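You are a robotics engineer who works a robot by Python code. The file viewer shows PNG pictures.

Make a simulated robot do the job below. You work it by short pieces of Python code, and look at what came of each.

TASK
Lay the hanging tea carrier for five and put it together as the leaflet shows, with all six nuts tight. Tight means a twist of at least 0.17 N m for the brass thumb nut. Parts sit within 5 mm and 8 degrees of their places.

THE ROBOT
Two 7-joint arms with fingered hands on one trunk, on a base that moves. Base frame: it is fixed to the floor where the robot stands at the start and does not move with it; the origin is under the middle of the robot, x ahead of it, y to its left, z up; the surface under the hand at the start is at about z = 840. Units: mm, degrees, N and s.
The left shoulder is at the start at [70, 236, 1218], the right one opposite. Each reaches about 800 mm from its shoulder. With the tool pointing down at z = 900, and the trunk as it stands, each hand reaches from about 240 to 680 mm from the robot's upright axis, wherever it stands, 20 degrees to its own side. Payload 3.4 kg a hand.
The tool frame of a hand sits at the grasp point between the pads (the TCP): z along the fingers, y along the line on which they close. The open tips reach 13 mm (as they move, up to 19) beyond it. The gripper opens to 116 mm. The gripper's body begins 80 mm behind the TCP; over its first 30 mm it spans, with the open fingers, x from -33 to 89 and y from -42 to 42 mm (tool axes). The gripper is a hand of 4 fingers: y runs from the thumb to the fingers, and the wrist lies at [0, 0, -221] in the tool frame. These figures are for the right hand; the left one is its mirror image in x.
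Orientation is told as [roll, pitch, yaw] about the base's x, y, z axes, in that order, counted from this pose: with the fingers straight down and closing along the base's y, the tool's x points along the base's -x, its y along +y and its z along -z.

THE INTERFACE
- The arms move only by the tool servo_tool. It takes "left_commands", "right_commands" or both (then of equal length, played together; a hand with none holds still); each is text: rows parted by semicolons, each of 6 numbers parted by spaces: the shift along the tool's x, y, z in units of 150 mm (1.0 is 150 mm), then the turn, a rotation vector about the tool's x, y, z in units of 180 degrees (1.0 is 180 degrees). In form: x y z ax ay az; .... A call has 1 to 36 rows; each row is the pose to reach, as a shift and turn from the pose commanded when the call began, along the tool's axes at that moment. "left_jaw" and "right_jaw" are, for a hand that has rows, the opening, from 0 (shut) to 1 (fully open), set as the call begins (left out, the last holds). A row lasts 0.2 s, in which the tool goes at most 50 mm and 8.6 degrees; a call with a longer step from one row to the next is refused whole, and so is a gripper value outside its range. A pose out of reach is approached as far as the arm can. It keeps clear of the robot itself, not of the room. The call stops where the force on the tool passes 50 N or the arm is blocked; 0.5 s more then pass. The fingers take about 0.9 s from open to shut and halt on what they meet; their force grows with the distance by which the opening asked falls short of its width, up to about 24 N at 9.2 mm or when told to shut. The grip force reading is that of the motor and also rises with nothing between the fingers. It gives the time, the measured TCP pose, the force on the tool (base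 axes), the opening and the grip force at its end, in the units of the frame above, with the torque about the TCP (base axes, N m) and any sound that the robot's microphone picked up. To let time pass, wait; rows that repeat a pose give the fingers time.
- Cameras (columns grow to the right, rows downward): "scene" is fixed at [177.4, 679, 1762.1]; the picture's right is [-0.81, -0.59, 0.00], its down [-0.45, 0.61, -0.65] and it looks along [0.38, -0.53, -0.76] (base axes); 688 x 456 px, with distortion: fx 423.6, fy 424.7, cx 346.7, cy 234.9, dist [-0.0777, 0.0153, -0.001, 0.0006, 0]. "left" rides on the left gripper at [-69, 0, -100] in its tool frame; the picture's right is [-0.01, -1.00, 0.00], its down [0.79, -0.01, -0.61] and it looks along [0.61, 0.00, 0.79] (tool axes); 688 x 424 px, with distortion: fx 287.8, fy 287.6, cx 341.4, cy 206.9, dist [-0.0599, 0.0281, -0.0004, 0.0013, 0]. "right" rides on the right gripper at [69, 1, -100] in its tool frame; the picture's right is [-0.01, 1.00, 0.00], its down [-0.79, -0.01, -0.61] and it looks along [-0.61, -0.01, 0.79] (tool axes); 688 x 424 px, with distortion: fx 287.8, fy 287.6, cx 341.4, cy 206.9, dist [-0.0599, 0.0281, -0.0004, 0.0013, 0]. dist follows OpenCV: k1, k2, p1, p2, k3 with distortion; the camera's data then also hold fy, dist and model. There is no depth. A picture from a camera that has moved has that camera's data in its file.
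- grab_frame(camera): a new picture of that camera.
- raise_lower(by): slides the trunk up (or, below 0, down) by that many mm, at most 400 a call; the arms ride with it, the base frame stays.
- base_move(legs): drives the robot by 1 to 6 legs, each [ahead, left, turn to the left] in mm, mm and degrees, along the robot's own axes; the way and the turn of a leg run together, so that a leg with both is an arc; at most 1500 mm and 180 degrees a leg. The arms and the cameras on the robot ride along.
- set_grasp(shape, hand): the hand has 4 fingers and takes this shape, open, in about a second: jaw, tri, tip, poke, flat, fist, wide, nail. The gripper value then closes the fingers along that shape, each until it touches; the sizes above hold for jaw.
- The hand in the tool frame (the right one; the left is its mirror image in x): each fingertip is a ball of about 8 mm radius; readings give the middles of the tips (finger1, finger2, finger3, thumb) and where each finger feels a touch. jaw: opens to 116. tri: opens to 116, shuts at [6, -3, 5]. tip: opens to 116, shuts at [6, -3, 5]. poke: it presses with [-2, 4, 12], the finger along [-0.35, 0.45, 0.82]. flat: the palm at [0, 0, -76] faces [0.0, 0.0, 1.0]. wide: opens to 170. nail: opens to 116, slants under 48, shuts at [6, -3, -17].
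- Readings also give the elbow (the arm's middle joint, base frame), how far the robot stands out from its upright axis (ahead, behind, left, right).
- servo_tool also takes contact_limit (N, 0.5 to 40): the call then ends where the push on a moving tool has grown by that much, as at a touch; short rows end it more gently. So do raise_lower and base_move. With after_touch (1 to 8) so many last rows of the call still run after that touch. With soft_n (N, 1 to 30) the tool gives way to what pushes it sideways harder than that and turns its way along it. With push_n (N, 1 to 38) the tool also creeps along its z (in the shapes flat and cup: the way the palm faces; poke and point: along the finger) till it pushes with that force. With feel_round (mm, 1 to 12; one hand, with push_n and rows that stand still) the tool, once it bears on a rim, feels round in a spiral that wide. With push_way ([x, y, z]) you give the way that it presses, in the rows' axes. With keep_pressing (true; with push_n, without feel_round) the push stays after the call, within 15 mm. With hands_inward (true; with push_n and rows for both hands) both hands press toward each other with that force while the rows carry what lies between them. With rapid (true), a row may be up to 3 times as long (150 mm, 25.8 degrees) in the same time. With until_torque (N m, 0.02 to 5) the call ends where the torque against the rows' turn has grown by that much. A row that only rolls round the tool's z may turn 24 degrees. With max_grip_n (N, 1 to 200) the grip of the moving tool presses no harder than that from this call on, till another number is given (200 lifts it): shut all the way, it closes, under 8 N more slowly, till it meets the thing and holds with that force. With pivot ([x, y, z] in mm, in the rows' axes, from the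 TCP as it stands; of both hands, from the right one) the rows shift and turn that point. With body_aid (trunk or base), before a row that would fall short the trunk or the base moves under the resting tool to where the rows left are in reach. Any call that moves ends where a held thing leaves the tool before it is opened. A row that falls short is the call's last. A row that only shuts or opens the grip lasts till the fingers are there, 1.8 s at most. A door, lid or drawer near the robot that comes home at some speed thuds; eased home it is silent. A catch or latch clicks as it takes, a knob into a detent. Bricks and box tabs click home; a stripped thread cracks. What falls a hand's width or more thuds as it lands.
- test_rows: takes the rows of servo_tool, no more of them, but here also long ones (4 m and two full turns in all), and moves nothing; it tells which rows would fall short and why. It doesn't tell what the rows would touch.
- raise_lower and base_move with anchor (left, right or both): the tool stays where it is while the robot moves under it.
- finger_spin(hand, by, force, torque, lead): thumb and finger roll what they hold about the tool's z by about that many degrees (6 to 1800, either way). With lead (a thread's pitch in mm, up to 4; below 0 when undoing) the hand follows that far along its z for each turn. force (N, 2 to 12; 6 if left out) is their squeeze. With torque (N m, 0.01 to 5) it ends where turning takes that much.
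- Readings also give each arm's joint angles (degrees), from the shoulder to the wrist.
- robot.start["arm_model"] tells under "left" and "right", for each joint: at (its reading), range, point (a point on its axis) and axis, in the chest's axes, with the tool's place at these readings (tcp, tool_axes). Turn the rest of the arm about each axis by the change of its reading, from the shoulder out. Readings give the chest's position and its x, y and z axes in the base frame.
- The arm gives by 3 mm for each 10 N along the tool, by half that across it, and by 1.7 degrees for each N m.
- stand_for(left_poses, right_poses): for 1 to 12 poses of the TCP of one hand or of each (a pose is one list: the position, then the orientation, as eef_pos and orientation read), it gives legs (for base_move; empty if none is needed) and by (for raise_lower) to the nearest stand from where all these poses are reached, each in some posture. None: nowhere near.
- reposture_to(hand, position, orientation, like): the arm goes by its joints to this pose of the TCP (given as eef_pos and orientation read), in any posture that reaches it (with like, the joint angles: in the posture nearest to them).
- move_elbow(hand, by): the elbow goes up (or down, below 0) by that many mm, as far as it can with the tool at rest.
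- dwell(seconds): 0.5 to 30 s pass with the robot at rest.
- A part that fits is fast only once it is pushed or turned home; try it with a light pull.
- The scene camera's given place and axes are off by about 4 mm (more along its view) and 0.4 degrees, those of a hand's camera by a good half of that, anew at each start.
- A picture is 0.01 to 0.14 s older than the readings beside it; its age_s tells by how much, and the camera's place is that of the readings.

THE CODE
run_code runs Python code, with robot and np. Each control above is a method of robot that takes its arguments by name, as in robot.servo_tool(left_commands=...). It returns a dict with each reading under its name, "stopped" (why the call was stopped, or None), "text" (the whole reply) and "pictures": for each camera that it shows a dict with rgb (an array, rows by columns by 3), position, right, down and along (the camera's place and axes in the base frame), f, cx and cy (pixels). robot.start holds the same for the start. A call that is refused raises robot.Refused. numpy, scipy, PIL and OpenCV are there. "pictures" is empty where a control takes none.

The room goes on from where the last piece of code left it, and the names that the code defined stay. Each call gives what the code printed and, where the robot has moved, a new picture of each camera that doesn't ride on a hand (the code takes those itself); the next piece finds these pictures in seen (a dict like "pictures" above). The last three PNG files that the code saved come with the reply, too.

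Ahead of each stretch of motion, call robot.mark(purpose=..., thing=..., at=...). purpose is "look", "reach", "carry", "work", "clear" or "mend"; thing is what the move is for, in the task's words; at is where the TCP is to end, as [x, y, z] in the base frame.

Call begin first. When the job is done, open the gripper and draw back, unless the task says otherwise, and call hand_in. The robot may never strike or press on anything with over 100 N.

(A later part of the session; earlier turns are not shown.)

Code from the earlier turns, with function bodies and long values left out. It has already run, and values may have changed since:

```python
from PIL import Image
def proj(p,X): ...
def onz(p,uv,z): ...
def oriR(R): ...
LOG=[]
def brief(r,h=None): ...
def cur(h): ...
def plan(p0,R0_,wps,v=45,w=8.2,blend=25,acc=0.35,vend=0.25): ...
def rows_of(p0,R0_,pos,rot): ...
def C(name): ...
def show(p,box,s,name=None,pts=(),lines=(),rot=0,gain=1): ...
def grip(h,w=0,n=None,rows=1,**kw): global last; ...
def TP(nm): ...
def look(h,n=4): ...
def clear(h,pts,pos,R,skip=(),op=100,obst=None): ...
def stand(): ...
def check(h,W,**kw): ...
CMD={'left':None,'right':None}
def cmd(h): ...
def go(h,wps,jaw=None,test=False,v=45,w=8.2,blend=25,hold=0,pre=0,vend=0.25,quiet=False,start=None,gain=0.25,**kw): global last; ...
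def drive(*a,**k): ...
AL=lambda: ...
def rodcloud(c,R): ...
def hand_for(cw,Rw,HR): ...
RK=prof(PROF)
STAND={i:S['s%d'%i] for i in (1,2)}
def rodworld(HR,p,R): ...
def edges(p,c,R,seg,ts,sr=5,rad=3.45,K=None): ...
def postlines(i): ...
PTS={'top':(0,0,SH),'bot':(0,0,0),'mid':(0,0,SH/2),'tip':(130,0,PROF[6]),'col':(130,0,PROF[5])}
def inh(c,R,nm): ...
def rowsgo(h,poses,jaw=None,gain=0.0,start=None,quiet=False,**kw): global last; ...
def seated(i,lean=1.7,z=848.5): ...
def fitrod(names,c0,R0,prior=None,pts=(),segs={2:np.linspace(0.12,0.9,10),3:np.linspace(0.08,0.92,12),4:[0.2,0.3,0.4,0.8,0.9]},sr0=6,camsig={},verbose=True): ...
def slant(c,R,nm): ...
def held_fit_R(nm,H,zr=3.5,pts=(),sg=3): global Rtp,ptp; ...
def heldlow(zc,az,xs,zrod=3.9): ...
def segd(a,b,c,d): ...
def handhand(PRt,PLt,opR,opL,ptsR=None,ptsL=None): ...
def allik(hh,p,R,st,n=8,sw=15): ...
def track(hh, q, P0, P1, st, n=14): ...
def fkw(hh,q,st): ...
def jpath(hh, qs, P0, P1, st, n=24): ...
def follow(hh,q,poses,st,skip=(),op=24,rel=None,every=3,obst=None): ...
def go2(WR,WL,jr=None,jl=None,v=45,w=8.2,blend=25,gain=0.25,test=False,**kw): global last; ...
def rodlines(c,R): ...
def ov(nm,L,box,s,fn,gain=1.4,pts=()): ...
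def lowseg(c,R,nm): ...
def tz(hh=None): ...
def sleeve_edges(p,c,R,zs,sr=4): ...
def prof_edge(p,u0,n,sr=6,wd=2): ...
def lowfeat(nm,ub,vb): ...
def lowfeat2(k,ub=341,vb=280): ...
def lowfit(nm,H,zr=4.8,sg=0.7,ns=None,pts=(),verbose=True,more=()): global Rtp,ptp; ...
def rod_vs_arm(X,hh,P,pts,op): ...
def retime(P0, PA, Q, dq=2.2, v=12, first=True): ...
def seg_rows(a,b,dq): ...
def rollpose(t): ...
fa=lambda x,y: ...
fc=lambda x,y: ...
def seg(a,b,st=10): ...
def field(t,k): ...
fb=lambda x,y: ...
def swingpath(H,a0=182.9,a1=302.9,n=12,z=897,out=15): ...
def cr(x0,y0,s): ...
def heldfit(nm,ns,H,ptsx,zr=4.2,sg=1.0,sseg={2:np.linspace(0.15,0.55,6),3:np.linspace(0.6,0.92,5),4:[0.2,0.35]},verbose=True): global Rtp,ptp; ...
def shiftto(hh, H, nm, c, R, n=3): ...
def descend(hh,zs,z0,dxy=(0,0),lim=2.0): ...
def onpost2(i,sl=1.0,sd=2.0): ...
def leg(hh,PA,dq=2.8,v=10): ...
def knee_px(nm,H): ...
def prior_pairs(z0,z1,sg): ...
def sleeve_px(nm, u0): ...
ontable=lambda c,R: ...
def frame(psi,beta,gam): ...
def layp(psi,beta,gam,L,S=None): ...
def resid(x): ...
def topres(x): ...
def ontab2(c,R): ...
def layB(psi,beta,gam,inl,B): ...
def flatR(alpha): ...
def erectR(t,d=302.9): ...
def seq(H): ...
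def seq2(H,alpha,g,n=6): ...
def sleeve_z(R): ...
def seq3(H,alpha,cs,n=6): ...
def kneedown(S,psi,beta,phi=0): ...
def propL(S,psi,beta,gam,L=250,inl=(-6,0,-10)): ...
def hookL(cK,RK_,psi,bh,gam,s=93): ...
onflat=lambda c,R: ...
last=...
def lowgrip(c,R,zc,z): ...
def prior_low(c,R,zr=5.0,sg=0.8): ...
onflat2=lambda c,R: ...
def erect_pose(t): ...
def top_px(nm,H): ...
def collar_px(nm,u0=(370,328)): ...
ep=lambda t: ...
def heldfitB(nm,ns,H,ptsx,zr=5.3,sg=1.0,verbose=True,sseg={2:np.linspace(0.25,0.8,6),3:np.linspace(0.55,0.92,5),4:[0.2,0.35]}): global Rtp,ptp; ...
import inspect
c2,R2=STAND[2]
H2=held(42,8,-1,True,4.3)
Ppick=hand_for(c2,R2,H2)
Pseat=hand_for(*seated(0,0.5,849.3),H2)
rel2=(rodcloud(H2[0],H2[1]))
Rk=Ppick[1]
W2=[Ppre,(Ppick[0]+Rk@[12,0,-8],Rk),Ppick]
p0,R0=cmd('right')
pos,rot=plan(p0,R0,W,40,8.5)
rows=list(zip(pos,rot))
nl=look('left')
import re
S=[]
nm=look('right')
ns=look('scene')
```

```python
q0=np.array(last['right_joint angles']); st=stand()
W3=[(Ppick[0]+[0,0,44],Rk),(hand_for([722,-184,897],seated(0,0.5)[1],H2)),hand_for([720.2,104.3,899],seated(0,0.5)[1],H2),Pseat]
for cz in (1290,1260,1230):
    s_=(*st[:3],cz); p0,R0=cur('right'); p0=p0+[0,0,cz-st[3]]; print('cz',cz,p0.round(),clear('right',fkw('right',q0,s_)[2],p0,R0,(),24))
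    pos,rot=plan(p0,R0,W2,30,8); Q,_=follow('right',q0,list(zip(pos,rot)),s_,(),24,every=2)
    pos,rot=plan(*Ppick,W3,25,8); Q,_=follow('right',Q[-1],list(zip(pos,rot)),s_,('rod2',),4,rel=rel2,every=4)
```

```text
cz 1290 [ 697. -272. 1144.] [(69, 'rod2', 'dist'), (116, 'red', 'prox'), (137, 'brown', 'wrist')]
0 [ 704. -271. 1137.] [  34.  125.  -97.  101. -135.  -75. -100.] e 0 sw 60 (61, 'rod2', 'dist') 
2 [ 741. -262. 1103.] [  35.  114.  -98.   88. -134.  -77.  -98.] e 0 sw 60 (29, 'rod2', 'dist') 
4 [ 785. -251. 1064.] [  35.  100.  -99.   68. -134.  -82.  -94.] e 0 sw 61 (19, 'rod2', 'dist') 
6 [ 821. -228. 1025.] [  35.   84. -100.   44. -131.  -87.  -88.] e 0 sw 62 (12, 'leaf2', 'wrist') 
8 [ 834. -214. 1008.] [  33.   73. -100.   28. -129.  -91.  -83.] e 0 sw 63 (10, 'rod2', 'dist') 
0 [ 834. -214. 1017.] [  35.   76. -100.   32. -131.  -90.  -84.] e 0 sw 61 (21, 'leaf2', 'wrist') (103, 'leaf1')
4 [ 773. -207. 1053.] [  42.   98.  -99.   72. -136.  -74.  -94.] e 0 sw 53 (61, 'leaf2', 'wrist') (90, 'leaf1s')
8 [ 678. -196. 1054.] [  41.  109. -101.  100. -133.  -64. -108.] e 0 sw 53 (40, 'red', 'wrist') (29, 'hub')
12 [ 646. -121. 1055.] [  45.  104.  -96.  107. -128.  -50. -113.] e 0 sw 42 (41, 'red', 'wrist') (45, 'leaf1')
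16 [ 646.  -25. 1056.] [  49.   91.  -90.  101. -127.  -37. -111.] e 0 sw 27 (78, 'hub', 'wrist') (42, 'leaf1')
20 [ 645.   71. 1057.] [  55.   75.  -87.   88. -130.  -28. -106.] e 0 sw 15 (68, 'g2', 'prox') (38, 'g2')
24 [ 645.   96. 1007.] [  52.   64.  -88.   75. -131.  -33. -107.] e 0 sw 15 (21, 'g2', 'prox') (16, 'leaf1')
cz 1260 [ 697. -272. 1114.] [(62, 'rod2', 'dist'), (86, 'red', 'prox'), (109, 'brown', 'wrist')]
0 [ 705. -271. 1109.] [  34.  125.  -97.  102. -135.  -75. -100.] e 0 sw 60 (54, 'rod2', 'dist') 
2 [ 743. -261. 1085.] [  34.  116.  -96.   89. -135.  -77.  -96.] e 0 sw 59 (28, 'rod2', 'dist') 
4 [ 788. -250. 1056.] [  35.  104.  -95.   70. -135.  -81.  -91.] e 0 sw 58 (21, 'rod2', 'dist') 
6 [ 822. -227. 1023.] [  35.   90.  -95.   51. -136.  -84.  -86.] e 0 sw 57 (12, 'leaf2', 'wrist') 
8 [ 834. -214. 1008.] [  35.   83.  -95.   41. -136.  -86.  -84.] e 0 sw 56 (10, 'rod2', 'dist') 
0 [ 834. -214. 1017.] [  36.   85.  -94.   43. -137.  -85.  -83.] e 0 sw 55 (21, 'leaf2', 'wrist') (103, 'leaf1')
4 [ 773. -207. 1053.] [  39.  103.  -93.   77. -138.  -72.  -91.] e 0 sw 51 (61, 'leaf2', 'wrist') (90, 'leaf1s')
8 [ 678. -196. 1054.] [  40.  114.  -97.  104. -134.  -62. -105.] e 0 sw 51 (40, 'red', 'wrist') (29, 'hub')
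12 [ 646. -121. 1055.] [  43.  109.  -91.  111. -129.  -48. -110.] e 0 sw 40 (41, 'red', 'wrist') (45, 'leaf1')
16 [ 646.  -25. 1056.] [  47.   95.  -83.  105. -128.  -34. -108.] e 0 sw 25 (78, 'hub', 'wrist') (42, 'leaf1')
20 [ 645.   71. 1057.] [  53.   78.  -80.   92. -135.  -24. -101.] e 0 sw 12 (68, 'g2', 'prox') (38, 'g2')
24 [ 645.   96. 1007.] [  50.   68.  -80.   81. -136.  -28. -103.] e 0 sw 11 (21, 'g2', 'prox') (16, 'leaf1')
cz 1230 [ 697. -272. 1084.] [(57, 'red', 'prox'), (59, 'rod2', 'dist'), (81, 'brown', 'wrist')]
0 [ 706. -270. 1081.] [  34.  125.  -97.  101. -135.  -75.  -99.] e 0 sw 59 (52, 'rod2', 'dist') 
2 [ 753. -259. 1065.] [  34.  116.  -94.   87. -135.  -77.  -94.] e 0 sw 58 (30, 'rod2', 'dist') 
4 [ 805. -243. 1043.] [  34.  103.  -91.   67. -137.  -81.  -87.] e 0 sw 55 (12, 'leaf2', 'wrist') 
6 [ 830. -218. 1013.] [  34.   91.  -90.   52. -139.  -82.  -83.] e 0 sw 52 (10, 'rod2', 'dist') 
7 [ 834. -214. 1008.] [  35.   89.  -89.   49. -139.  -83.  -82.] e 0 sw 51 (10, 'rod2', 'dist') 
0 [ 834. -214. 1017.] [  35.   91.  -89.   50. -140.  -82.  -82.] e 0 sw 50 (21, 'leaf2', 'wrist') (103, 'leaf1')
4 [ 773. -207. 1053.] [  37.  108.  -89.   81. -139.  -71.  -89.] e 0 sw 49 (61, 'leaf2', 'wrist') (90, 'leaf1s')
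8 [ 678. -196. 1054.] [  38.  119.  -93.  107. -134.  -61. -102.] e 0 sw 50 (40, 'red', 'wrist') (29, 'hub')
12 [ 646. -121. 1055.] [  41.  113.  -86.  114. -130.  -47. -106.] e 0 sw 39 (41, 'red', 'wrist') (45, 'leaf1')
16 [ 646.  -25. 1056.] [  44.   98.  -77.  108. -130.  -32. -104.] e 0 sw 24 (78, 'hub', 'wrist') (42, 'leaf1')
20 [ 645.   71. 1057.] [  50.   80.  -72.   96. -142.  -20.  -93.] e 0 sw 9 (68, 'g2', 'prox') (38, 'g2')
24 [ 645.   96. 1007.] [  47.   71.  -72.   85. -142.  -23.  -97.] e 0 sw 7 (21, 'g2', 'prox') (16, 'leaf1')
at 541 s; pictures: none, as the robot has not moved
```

```python
last=robot.raise_lower(by=1260-st[3]); LOG.append(last['text']); CMD['left']=CMD['right']=None; brief(last,'right')
q0=np.array(last['right_joint angles']); st=stand(); p0,R0=cur('right')
Wa=[(Ppick[0]+Rk@[85,0,-38],Rk),(Ppick[0]+Rk@[42,0,-21],Rk)]
pos,rot=plan(p0,R0,Wa,30,8); Q,_=follow('right',q0,list(zip(pos,rot)),st,(),28,every=1)
check('right',Wa,v=30)
go('right',Wa,jaw=28,v=30,contact_limit=None) if False else go('right',Wa,jaw=28,v=30)
nm=look('right'); ns=look('scene'); print(nm,ns)
ov(nm,rodlines(c2,R2),(0,0,688,424),2,'a.png',1.2);
show(C(ns),(290,40,480,190),6,'b.png',gain=1.2);
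```

```text
t 543.1 stopped None base [110.1, -367.4, 68.9] chest z 1262.9
right [698.2, -272.4, 1115.8] [82.0, 45.5, 1.3] F [-0.1, -0.5, 0.2] T [-0.01, 0.01, 0.02] w 23.2 g 0.0 q [34.3, 127.4, -97.4, 104.2, -134.8, -75.0, -100.5]
0 [ 707. -270. 1111.] [  34.  125.  -97.  101. -135.  -75.  -99.] e 0 sw 60 (52, 'rod2', 'dist') 
1 [ 724. -266. 1102.] [  34.  121.  -96.   95. -135.  -76.  -98.] e 0 sw 59 (37, 'rod2', 'dist') 
2 [ 749. -261. 1089.] [  35.  115.  -95.   87. -135.  -78.  -95.] e 0 sw 58 (26, 'rod2', 'dist') 
3 [ 774. -255. 1075.] [  35.  109.  -95.   77. -136.  -79.  -92.] e 0 sw 58 (22, 'rod2', 'dist') 
4 [ 793. -245. 1057.] [  35.  102.  -95.   69. -136.  -81.  -90.] e 0 sw 57 (19, 'rod2', 'dist') 
5 [ 803. -239. 1045.] [  35.   98.  -95.   63. -136.  -82.  -89.] e 0 sw 57 (17, 'leaf2', 'wrist') 
6 [ 807. -236. 1040.] [  35.   96.  -95.   60. -136.  -82.  -89.] e 0 sw 57 (16, 'leaf2', 'wrist') 
t 545.0 stopped None base [110.1, -367.4, 68.9] chest z 1262.5
right [804.1, -237.1, 1039.8] [82.1, 45.6, 3.1] F [-0.5, 0.1, -1.0] T [0.02, 0.0, -0.01] w 27.2 g 0.1 q [34.3, 97.2, -94.7, 62.6, -135.2, -82.1, -89.9]
  err [-3.28 -1.27 -0.5 ]
R99 S67
at 545 s; pictures: scene, a.png, b.png
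```

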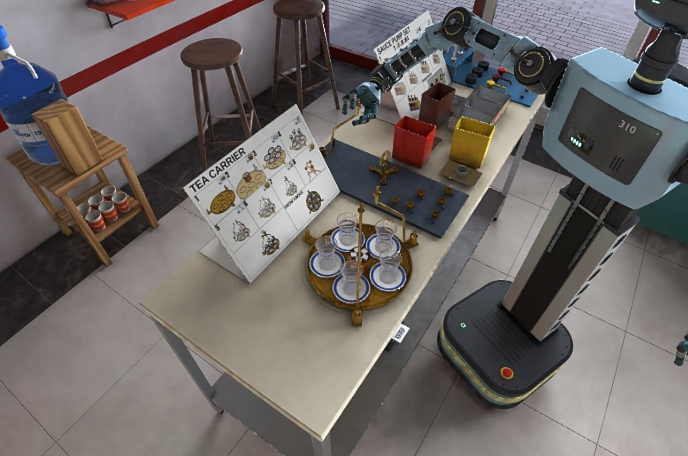

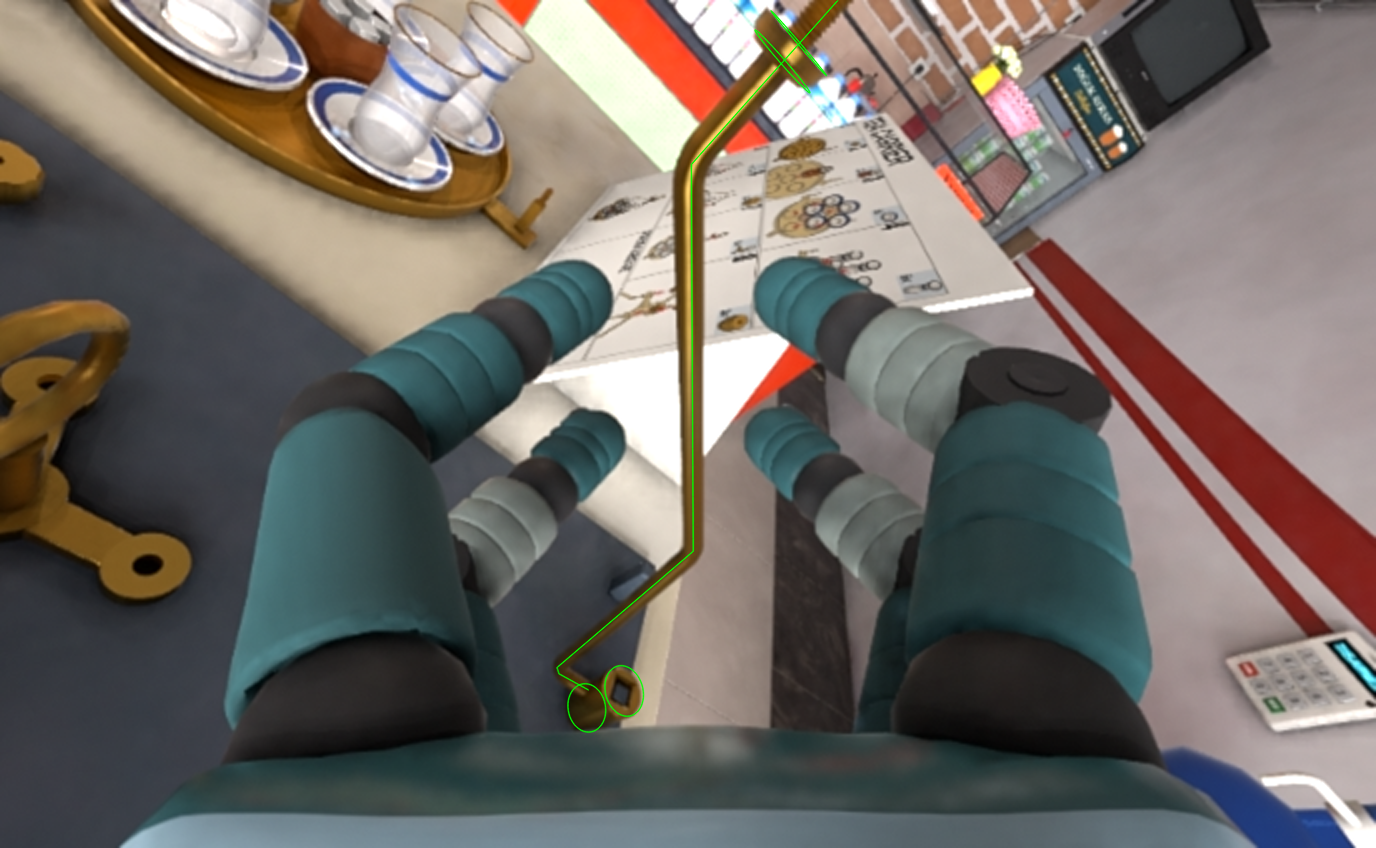

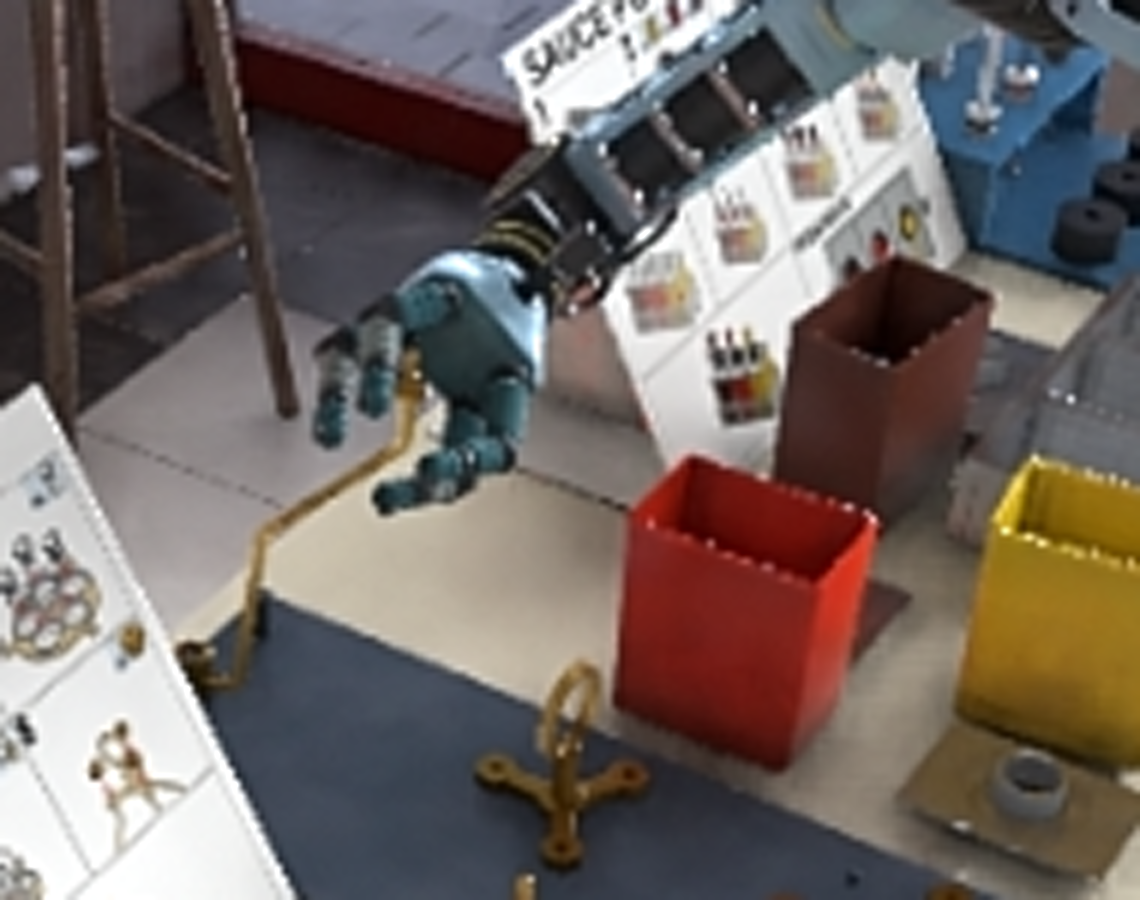

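```python
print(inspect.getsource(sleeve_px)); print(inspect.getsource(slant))
ov(nm,rodlines(c2,R2),(270,320,330,370),16,'a.png',1.6); show(C(nm),(270,320,330,370),16,'b.png',gain=1.6)
pri=lambda c,R: list((c-STAND[2][0])/[3,3,1.0])
c2n,R2n=fitrod(['R98',nm,'S66',ns],c2,R2,prior=pri)
slant(c2n,R2n,nm); slant(c2,R2,nm)
```

```text
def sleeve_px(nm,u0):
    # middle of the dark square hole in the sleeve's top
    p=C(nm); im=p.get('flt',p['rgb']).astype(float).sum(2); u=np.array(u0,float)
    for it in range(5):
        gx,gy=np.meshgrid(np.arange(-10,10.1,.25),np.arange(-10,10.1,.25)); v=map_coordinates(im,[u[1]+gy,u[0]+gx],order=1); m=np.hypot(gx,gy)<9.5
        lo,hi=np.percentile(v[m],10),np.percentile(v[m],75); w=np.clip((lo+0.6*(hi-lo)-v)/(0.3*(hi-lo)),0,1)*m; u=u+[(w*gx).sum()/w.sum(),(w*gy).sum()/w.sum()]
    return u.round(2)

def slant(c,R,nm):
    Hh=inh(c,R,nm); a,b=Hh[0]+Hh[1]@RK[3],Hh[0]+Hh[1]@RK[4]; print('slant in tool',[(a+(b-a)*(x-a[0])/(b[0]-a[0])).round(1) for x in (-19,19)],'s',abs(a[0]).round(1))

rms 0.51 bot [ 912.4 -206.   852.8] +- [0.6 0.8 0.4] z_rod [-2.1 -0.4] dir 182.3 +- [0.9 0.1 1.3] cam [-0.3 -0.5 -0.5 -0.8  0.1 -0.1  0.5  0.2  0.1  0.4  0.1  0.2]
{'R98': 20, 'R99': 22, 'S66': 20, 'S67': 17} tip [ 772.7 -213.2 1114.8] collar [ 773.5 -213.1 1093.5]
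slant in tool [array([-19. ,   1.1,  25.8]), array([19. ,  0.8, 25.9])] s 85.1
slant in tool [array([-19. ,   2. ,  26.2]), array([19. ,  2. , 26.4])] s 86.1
at 545 s; pictures: a.png, b.png
```

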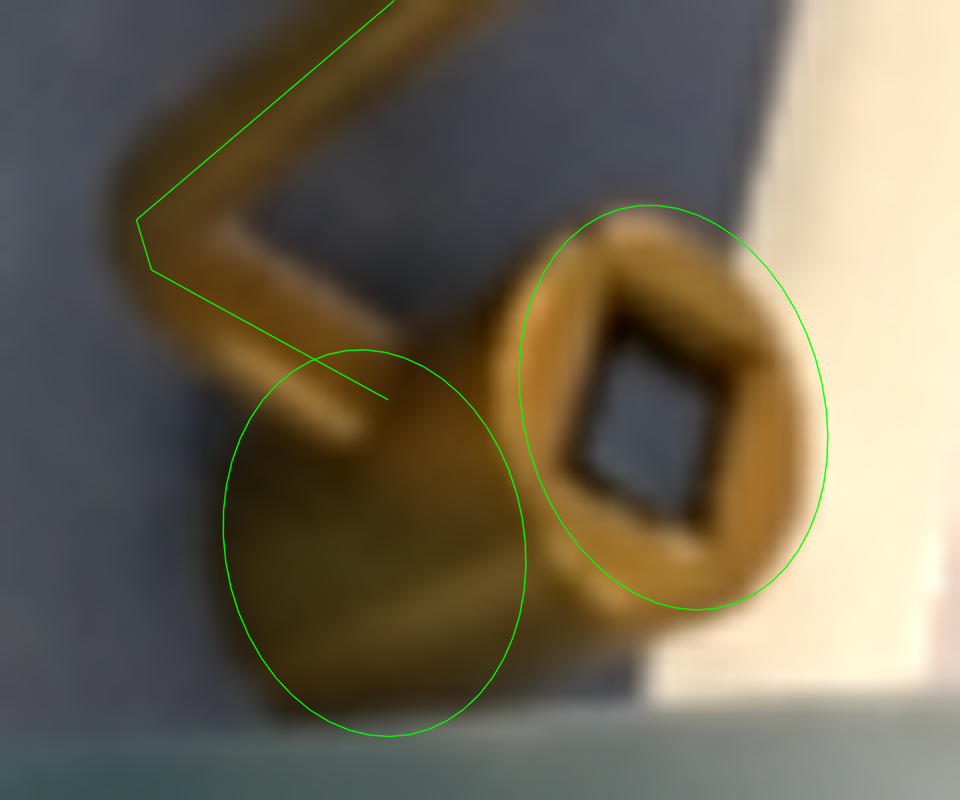

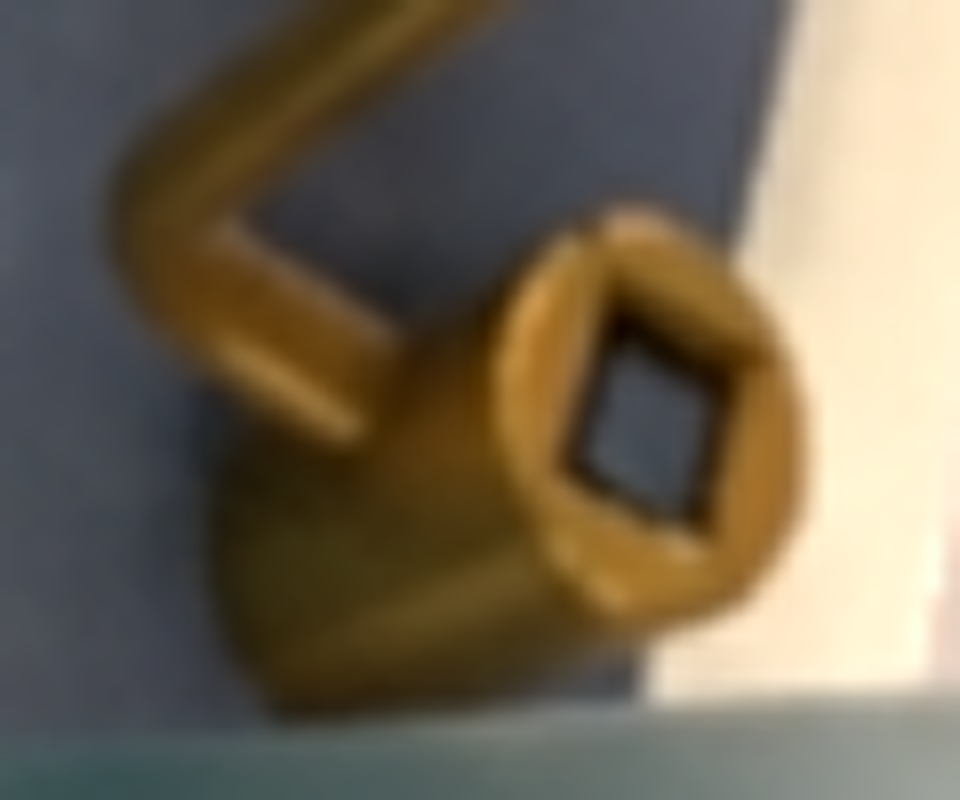

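```python
f=cr(270,320,16)
c2n,R2n=fitrod(['R98',nm,'S66',ns],c2n,R2n,prior=pri,pts=[(nm,'top',f(650,418),0.3)]); slant(c2n,R2n,nm)
Ppick=hand_for(c2n,R2n,H2); Rk=Ppick[1]; print(Ppick[0],oriR(Rk))
pm,Rm=cur('right'); pc,Rc=cmd('right'); print(pm-pc)
Wb=[(Ppick[0]+Rk@[16,0,-5]+0.5*(pc-pm),Rk),(Ppick[0]+0.5*(pc-pm),Rk)]
pos,rot=plan(pc,Rc,Wb,12,8); Q,_=follow('right',np.array(last['right_joint angles']),list(zip(pos,rot)),stand(),(),28,every=1)
go('right',Wb,v=12,blend=12,gain=0)
nm=look('right'); ns=look('scene')
c2n,R2n=fitrod(['R99',nm,ns],c2n,R2n,prior=pri,pts=[('R99','top',f(650,418),0.3)]); slant(c2n,R2n,nm)
ov(nm,rodlines(c2n,R2n),(150,0,550,424),2,'a.png',1.2);
```

```text
rms 0.79 bot [ 912.  -206.6  852.7] +- [0.6 0.7 0.4] z_rod [-2.  -0.3] dir 182.2 +- [0.8 0.1 1.3] cam [-0.2 -0.6 -0.5 -0.7  0.3 -0.1  0.5  0.1  0.2  0.3  0.   0.2]
{'R98': 20, 'R99': 23, 'S66': 20, 'S67': 18} tip [ 772.9 -213.1 1114.9] collar [ 773.7 -213.  1093.7]
slant in tool [array([-19. ,   1.1,  25.6]), array([19. ,  1. , 25.9])] s 85.1
[ 832.5  -214.6  1008.44] [82.36 45.3   2.49]
[-2.46 -0.96 -0.38]
0 [ 808. -234. 1038.] [  34.   95.  -94.   60. -135.  -82.  -89.] e 0 sw 57 (16, 'leaf2', 'wrist') 
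1 [ 812. -231. 1034.] [  34.   94.  -94.   58. -135.  -83.  -88.] e 0 sw 57 (15, 'leaf2', 'wrist') 
2 [ 818. -226. 1027.] [  35.   91.  -94.   54. -135.  -83.  -88.] e 0 sw 57 (15, 'rod2', 'dist') 
3 [ 823. -221. 1021.] [  35.   88.  -94.   50. -135.  -84.  -87.] e 0 sw 56 (13, 'rod2', 'dist') 
4 [ 829. -217. 1014.] [  34.   85.  -94.   46. -135.  -85.  -86.] e 0 sw 56 (12, 'rod2', 'dist') 
5 [ 832. -215. 1010.] [  34.   83.  -94.   42. -135.  -86.  -85.] e 0 sw 57 (12, 'rod2', 'dist') 
6 [ 834. -214. 1009.] [  34.   82.  -94.   41. -135.  -86.  -84.] e 0 sw 57 (12, 'rod2', 'dist') 
t 546.8 stopped None base [110.1, -367.4, 68.9] chest z 1262.5
right [833.0, -214.9, 1007.6] [82.4, 45.4, 2.8] F [0.9, -1.0, -0.7] T [0.0, 0.02, -0.01] w 27.2 g 0.0 q [33.9, 83.5, -94.1, 42.9, -134.5, -85.7, -85.4]
  err [-0.73 -0.78 -1.03]
rms 0.92 bot [ 912.8 -206.7  852.7] +- [0.6 0.8 0.5] z_rod [-2.  -0.3] dir 182.0 +- [0.9 0.1 1.6] cam [-0.4 -0.2 -1.  -0.1  0.2  0.   0.7  0.   0.4]
{'R99': 22, 'R100': 17, 'S68': 17} tip [ 773.5 -212.6 1114.9] collar [ 774.3 -212.5 1093.6]
slant in tool [array([-19. ,  -0.4,   4.3]), array([19. , -0.4,  4.5])] s 41.6
at 547 s; pictures: scene, a.png
```

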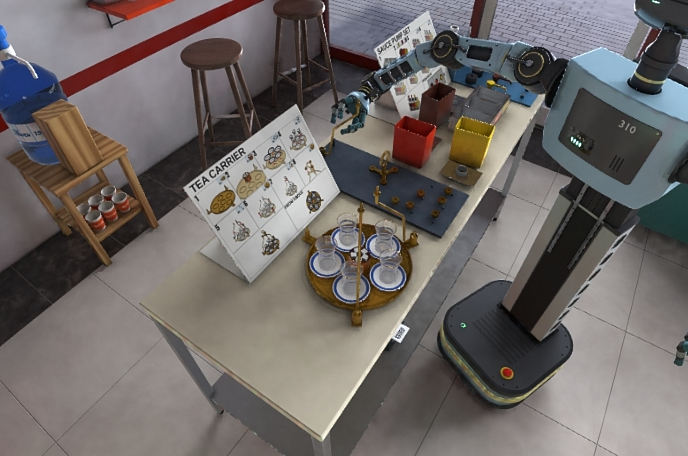

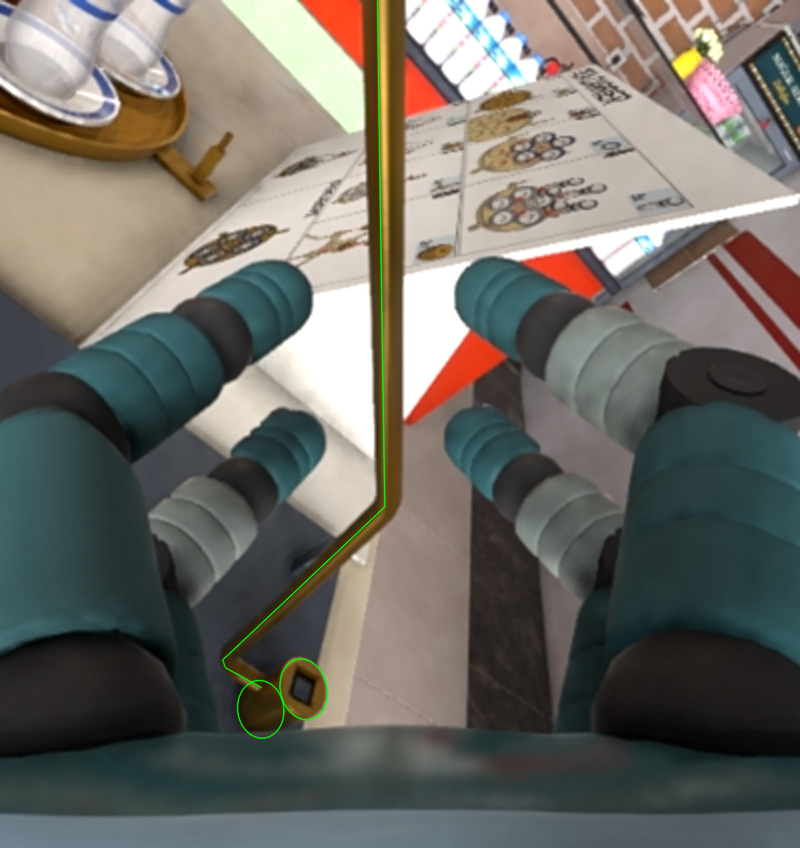

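```python
grip('right',0,n=10,rows=4); tz('right')
nm=look('right'); ns=look('scene')
H2=inh(c2n,R2n,nm)
u=sleeve_px(nm,proj(C(nm),c2n+R2n@np.array(PTS['top'],float))); print(u)
cw,Rw=heldfit(nm,ns,H2,[(nm,'top',u,0.4)],sseg={2:np.linspace(0.15,0.9,8)})
ov(nm,rodlines(cw,Rw),(150,0,550,424),2,'a.png',1.2);
```

```text
t 548.7 stopped None base [110.1, -367.4, 68.9] chest z 1262.5
right [833.3, -214.7, 1007.9] [82.5, 45.3, 2.8] F [1.1, 0.0, 1.0] T [0.0, -0.04, 0.04] w 2.9 g 10.0 q [33.9, 83.5, -94.1, 43.0, -134.4, -85.6, -85.5]
  tips [[19.1, 8.9, 3.7], [-19.2, 9.2, 4.9], [-19.1, -9.5, 4.3], [18.7, -7.8, 4.1]] {'right_touch': [[19.5, 4.5, 4.9], [-19.1, 3.4, 6.2], [-19.5, -2.9, 5.0], [18.3, -3.0, 5.1]]}
right touch z at -x [6.2, 5.0] at +x [4.9, 5.1] mean 5.3 w 2.9 g 10.0
[300.29 342.26]
rms 1.07 bot [ 911.3 -205.2  854.2] +- [0.8 1.  1.2] z_rod [-2.  -0.2] dir 183.5 +- [1.5 0.1 2.6] cam [-0.4  0.4 -0.1  0.   0.   0. ]
R101 30 slant in tool [array([-19. ,  -0.5,   3.9]), array([19. , -0.5,  3.5])] s 40.0
  res pts [('R101', array([ 1.33, -0.72]))]
at 549 s; pictures: scene, a.png
```

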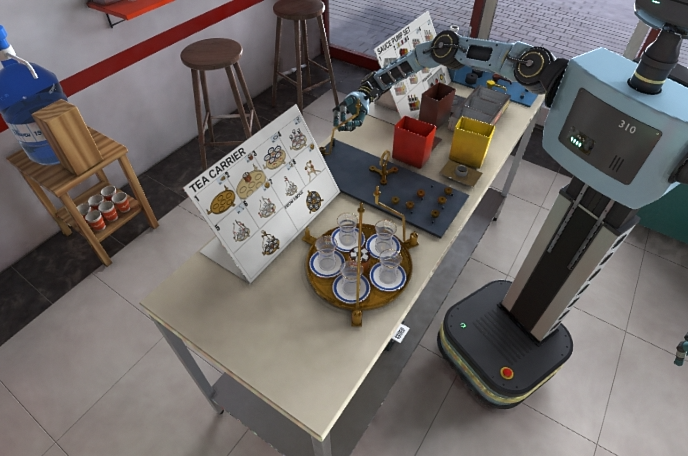

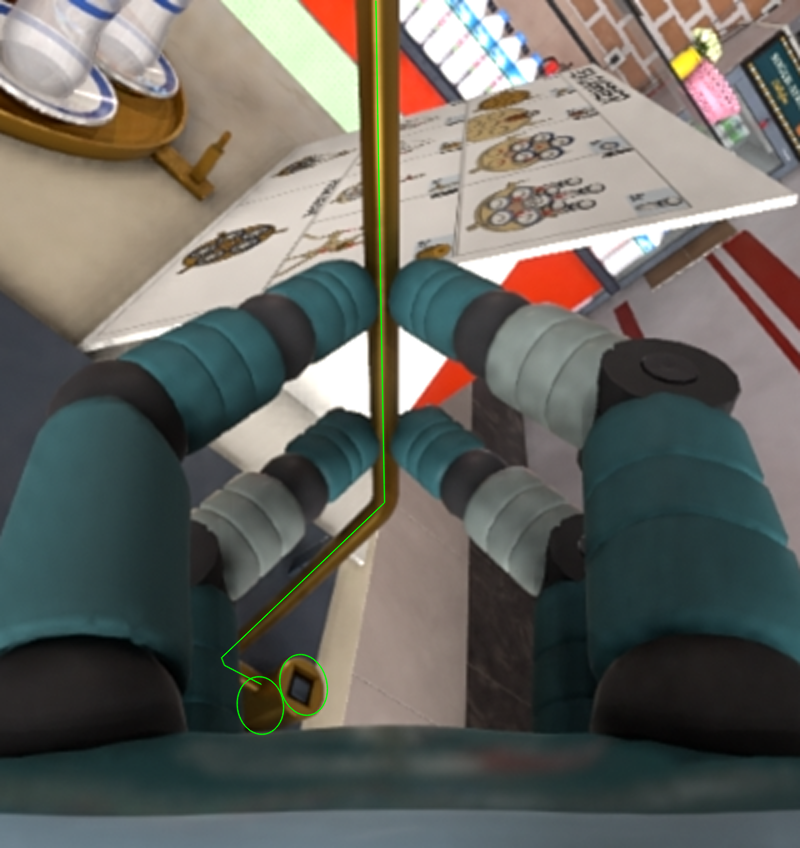

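```python
TS=[last['right_touch']]
for k in range(3):
    last=robot.dwell(seconds=0.5); LOG.append(last['text']); TS.append(last['right_touch']); tz('right')
print(np.mean(TS,0).round(2), np.array(last['right_fingertips']))
```

```text
right touch z at -x [5.7, 5.2] at +x [4.4, 5.5] mean 5.2 w 2.9 g 10.3
right touch z at -x [5.6, 4.9] at +x [5.4, 4.9] mean 5.2 w 2.9 g 10.3
right touch z at -x [5.8, 4.8] at +x [5.4, 4.9] mean 5.22 w 2.9 g 10.1
[[ 19.18   4.12   5.03]
 [-19.     3.12   5.82]
 [-18.98  -2.88   4.97]
 [ 18.08  -2.97   5.1 ]] [[ 19.1   8.9   3.7]
 [-19.2   9.2   4.9]
 [-19.1  -9.5   4.3]
 [ 18.7  -7.8   4.1]]
at 550 s; pictures: scene
```

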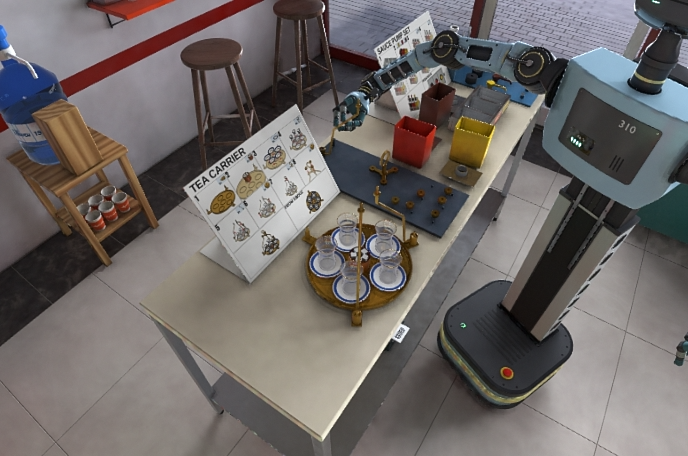

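```python
for k in ('R100','R101'):
    p=C(k); print(k,TP(k)[0])
    for sg,ts in ((2,np.linspace(0.35,0.93,8)),(3,[0.04,0.07,0.28,0.33,0.6,0.7,0.8,0.9])):
        out=[]
        for e in edges(p,c2n,R2n,sg,ts,sr=4):
            X=c2n+R2n@(RK[sg]+(RK[sg+1]-RK[sg])*e[1]); d=(e[2]+e[3])/2-proj(p,X); n_=(e[3]-e[2])/np.linalg.norm(e[3]-e[2]); out.append((round(float(d@n_),2),round(float(e[4]),3)))
        print('  ',sg,out)
    print('   sleeve',sleeve_px(k,proj(p,c2n+R2n@np.array(PTS['top'],float)))-proj(p,c2n+R2n@np.array(PTS['top'],float)))
a=show(C('R100'),(250,220,370,370),6,gain=1.4); b=show(C('R101'),(250,220,370,370),6,gain=1.4); Image.fromarray(np.hstack([a,b])).save('a.png')
```

```text
R100 [ 833.78 -214.4  1008.41]
   2 [(0.53, 0.892), (0.63, 0.876), (0.83, 0.86), (-2.44, 0.957), (-0.22, 1.013), (1.29, 0.899), (0.89, 0.934), (0.78, 0.95)]
   3 [(2.28, 0.953), (2.33, 0.946), (2.49, 0.999), (2.66, 0.97), (2.81, 0.958), (2.85, 0.965), (2.75, 0.986)]
   sleeve [-0.48 -1.47]
R101 [ 833.43 -213.8  1008.81]
   2 [(-1.12, 0.881), (-0.52, 0.847), (-0.98, 0.877), (-3.95, 0.921), (5.02, 1.02), (-0.72, 0.915), (-1.12, 0.949), (-1.23, 0.949)]
   3 [(0.68, 0.967), (1.02, 0.959), (0.83, 0.939), (0.95, 0.931), (0.54, 0.994), (0.68, 0.968), (0.48, 0.952)]
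   sleeve [-1.08 -2.72]
at 550 s; pictures: a.png
```

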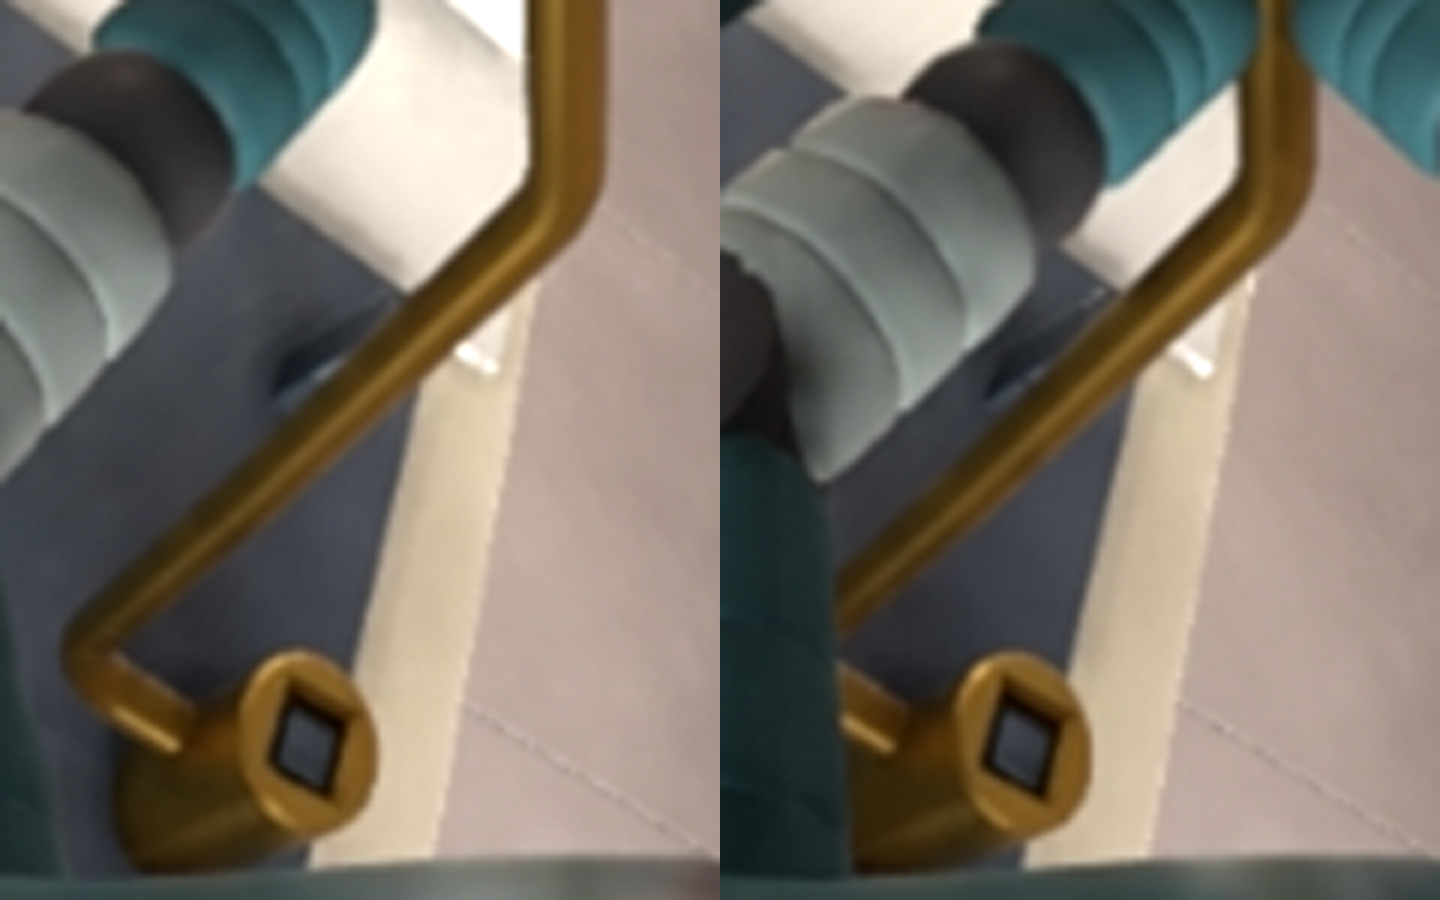

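```python
pc,Rc=cmd('right'); P=(pc+Rc@[0,0.2,1.8],Rc)
rowsgo('right',[(pc,Rc),P,P],jaw=11)
grip('right',0,n=10,rows=4); tz('right'); TS=[last['right_touch']]
last=robot.dwell(seconds=0.5); LOG.append(last['text']); TS.append(last['right_touch']); tz('right'); print(np.mean(TS,0).round(2))
```

```text
t 551.5 stopped None base [110.1, -367.4, 68.9] chest z 1262.5
right [834.5, -213.1, 1007.1] [82.4, 45.3, 2.7] F [-0.4, 0.1, -0.7] T [-0.01, -0.03, 0.02] w 11.2 g 0.1 q [34.0, 82.9, -94.0, 42.1, -134.7, -85.6, -85.1]
  err [ 0.87 -0.79 -1.5 ]
t 552.7 stopped None base [110.1, -367.4, 68.9] chest z 1262.5
right [834.3, -212.9, 1007.0] [82.4, 45.4, 2.7] F [-0.3, -0.3, -0.1] T [0.0, 0.0, 0.02] w 5.4 g 9.7 q [34.0, 82.9, -94.0, 42.1, -134.6, -85.6, -85.1]
  tips [[18.9, 9.5, 4.7], [-19.4, 8.8, 4.1], [-19.3, -9.3, 4.0], [18.9, -9.0, 3.3]] {'right_touch': [[18.8, 4.1, 3.8], [-19.1, 5.0, 2.1], [-19.2, -2.5, 4.4], [18.0, -2.7, 4.4]]}
right touch z at -x [2.1, 4.4] at +x [3.8, 4.4] mean 3.68 w 5.4 g 9.7
right touch z at -x [3.4, 4.1] at +x [3.9, 4.4] mean 3.95 w 5.4 g 9.9
[[ 19.15   4.15   3.85]
 [-19.05   4.65   2.75]
 [-19.3   -3.05   4.25]
 [ 17.75  -3.05   4.4 ]]
at 553 s; pictures: scene
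```

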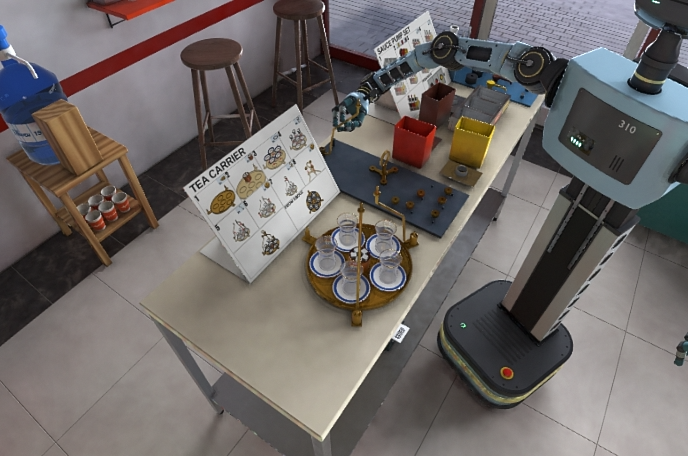

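```python
robot.mark(purpose='carry',thing='third arm onto the far post',at=Pseat[0].round().tolist())
pc,Rc=cmd('right')
rowsgo('right',[(pc+[-0.02*z,0,z],Rc) for z in (2,5,9,14,19,24,29,34,39,43,45)],contact_limit=4.5); tz('right')
nm=look('right'); ns=look('scene')
H2=inh(c2n,R2n,'R101'); H2=(H2[0]+[0,0,-1.2],H2[1]); cw,Rw=rodworld(H2,*TP(nm))
ov(nm,rodlines(cw,Rw),(150,0,550,424),2,'a.png',1.2); print(cw)
```

```text
t 556.7 stopped None base [110.1, -367.4, 68.9] chest z 1262.5
right [832.5, -211.4, 1053.3] [82.4, 45.3, 2.6] F [0.8, 0.2, -1.1] T [-0.02, 0.06, -0.02] w 5.3 g 10.1 q [37.3, 92.8, -90.5, 54.3, -139.6, -80.6, -83.0]
  err [-0.23  0.91 -0.3 ]
right touch z at -x [3.3, 4.1] at +x [4.5, 3.6] mean 3.87 w 5.3 g 10.1
[ 912.44 -205.95  897.53]
at 557 s; pictures: scene, a.png
```

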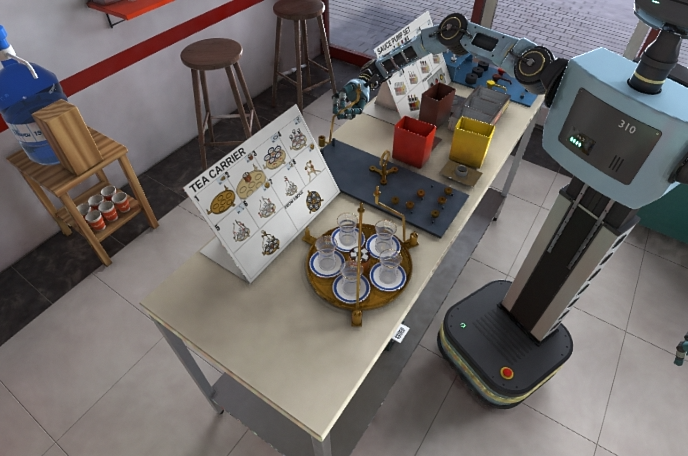

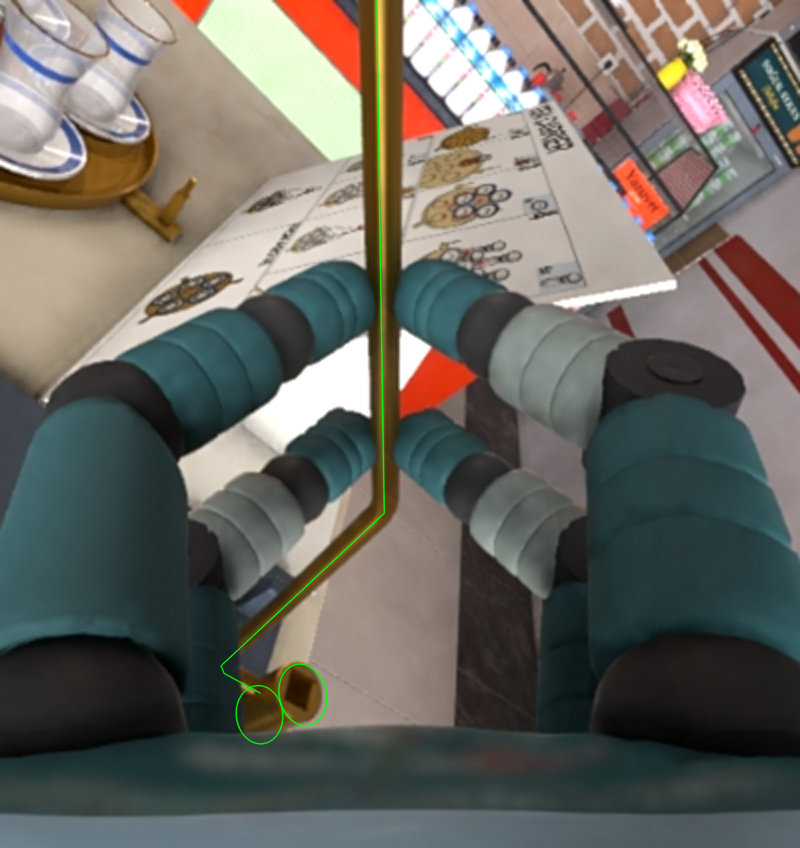

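```python
show(C(nm),(270,320,330,370),16,'b.png',gain=1.6)
Rs=seated(0,0.8)[1]; rel2=rodcloud(*H2)
Wc=[hand_for([722,-184,900],Rs,H2),hand_for([717,-110,902],Rs,H2)]
pos,rot=plan(*cmd('right'),Wc,8,4,blend=50); PA=list(zip(pos,rot))
Q,_=follow('right',np.array(last['right_joint angles']),PA,stand(),('rod2',),6,rel=rel2,every=4)
leg('right',PA,dq=2.4,v=12)
nm=look('right'); ns=look('scene'); cw,Rw=rodworld(H2,*TP(nm))
ov(nm,rodlines(cw,Rw)+postlines(0),(150,0,550,424),2,'a.png',1.2); print(cw)
```

```text
0 [ 830. -212. 1054.] [  37.   93.  -90.   54. -140.  -80.  -83.] e 0 sw 50 (29, 'leaf2', 'wrist') (103, 'leaf1')
4 [ 801. -209. 1054.] [  37.   99.  -91.   67. -138.  -76.  -88.] e 0 sw 51 (44, 'leaf2', 'wrist') (98, 'leaf1')
8 [ 770. -205. 1055.] [  37.  103.  -92.   78. -137.  -72.  -93.] e 0 sw 51 (65, 'leaf2', 'wrist') (89, 'leaf1s')
12 [ 739. -201. 1056.] [  37.  107.  -93.   88. -135.  -69.  -97.] e 0 sw 52 (52, 'red', 'wrist') (68, 'hub')
16 [ 708. -198. 1056.] [  37.  111.  -94.   96. -134.  -66. -102.] e 0 sw 52 (43, 'red', 'wrist') (45, 'hub')
20 [ 677. -193. 1057.] [  37.  113.  -95.  104. -133.  -63. -106.] e 0 sw 52 (42, 'red', 'wrist') (30, 'hub')
24 [ 651. -176. 1058.] [  38.  114.  -95.  110. -131.  -58. -110.] e 0 sw 50 (43, 'red', 'wrist') (40, 'hub')
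28 [ 643. -146. 1059.] [  40.  112.  -92.  112. -130.  -53. -111.] e 0 sw 45 (44, 'red', 'wrist') (58, 'leaf1')
32 [ 641. -118. 1060.] [  41.  109.  -89.  112. -128.  -48. -111.] e 0 sw 40 (45, 'red', 'wrist') (51, 'leaf1')
33 [ 641. -116. 1060.] [  41.  108.  -89.  112. -128.  -48. -111.] e 0 sw 40 (45, 'red', 'wrist') (51, 'leaf1')
31 rows
t 563.4 stopped None base [110.1, -367.4, 68.9] chest z 1258.6
right [641.0, -115.7, 1058.2] [82.4, 46.2, 3.8] F [0.6, 0.5, -1.3] T [0.02, 0.04, 0.0] w 5.4 g 10.3 q [41.0, 108.9, -89.1, 112.7, -128.1, -47.7, -111.4]
  err [ 0.12  0.68 -1.5 ]
right touch z at -x [2.8, 2.6] at +x [3.9, 4.2] mean 3.38 w 5.4 g 10.3
   predicted q [  41.  108.  -89.  112. -128.  -48. -111.]
[ 718.31 -107.51  902.33]
at 563 s; pictures: scene, b.png, a.png
```

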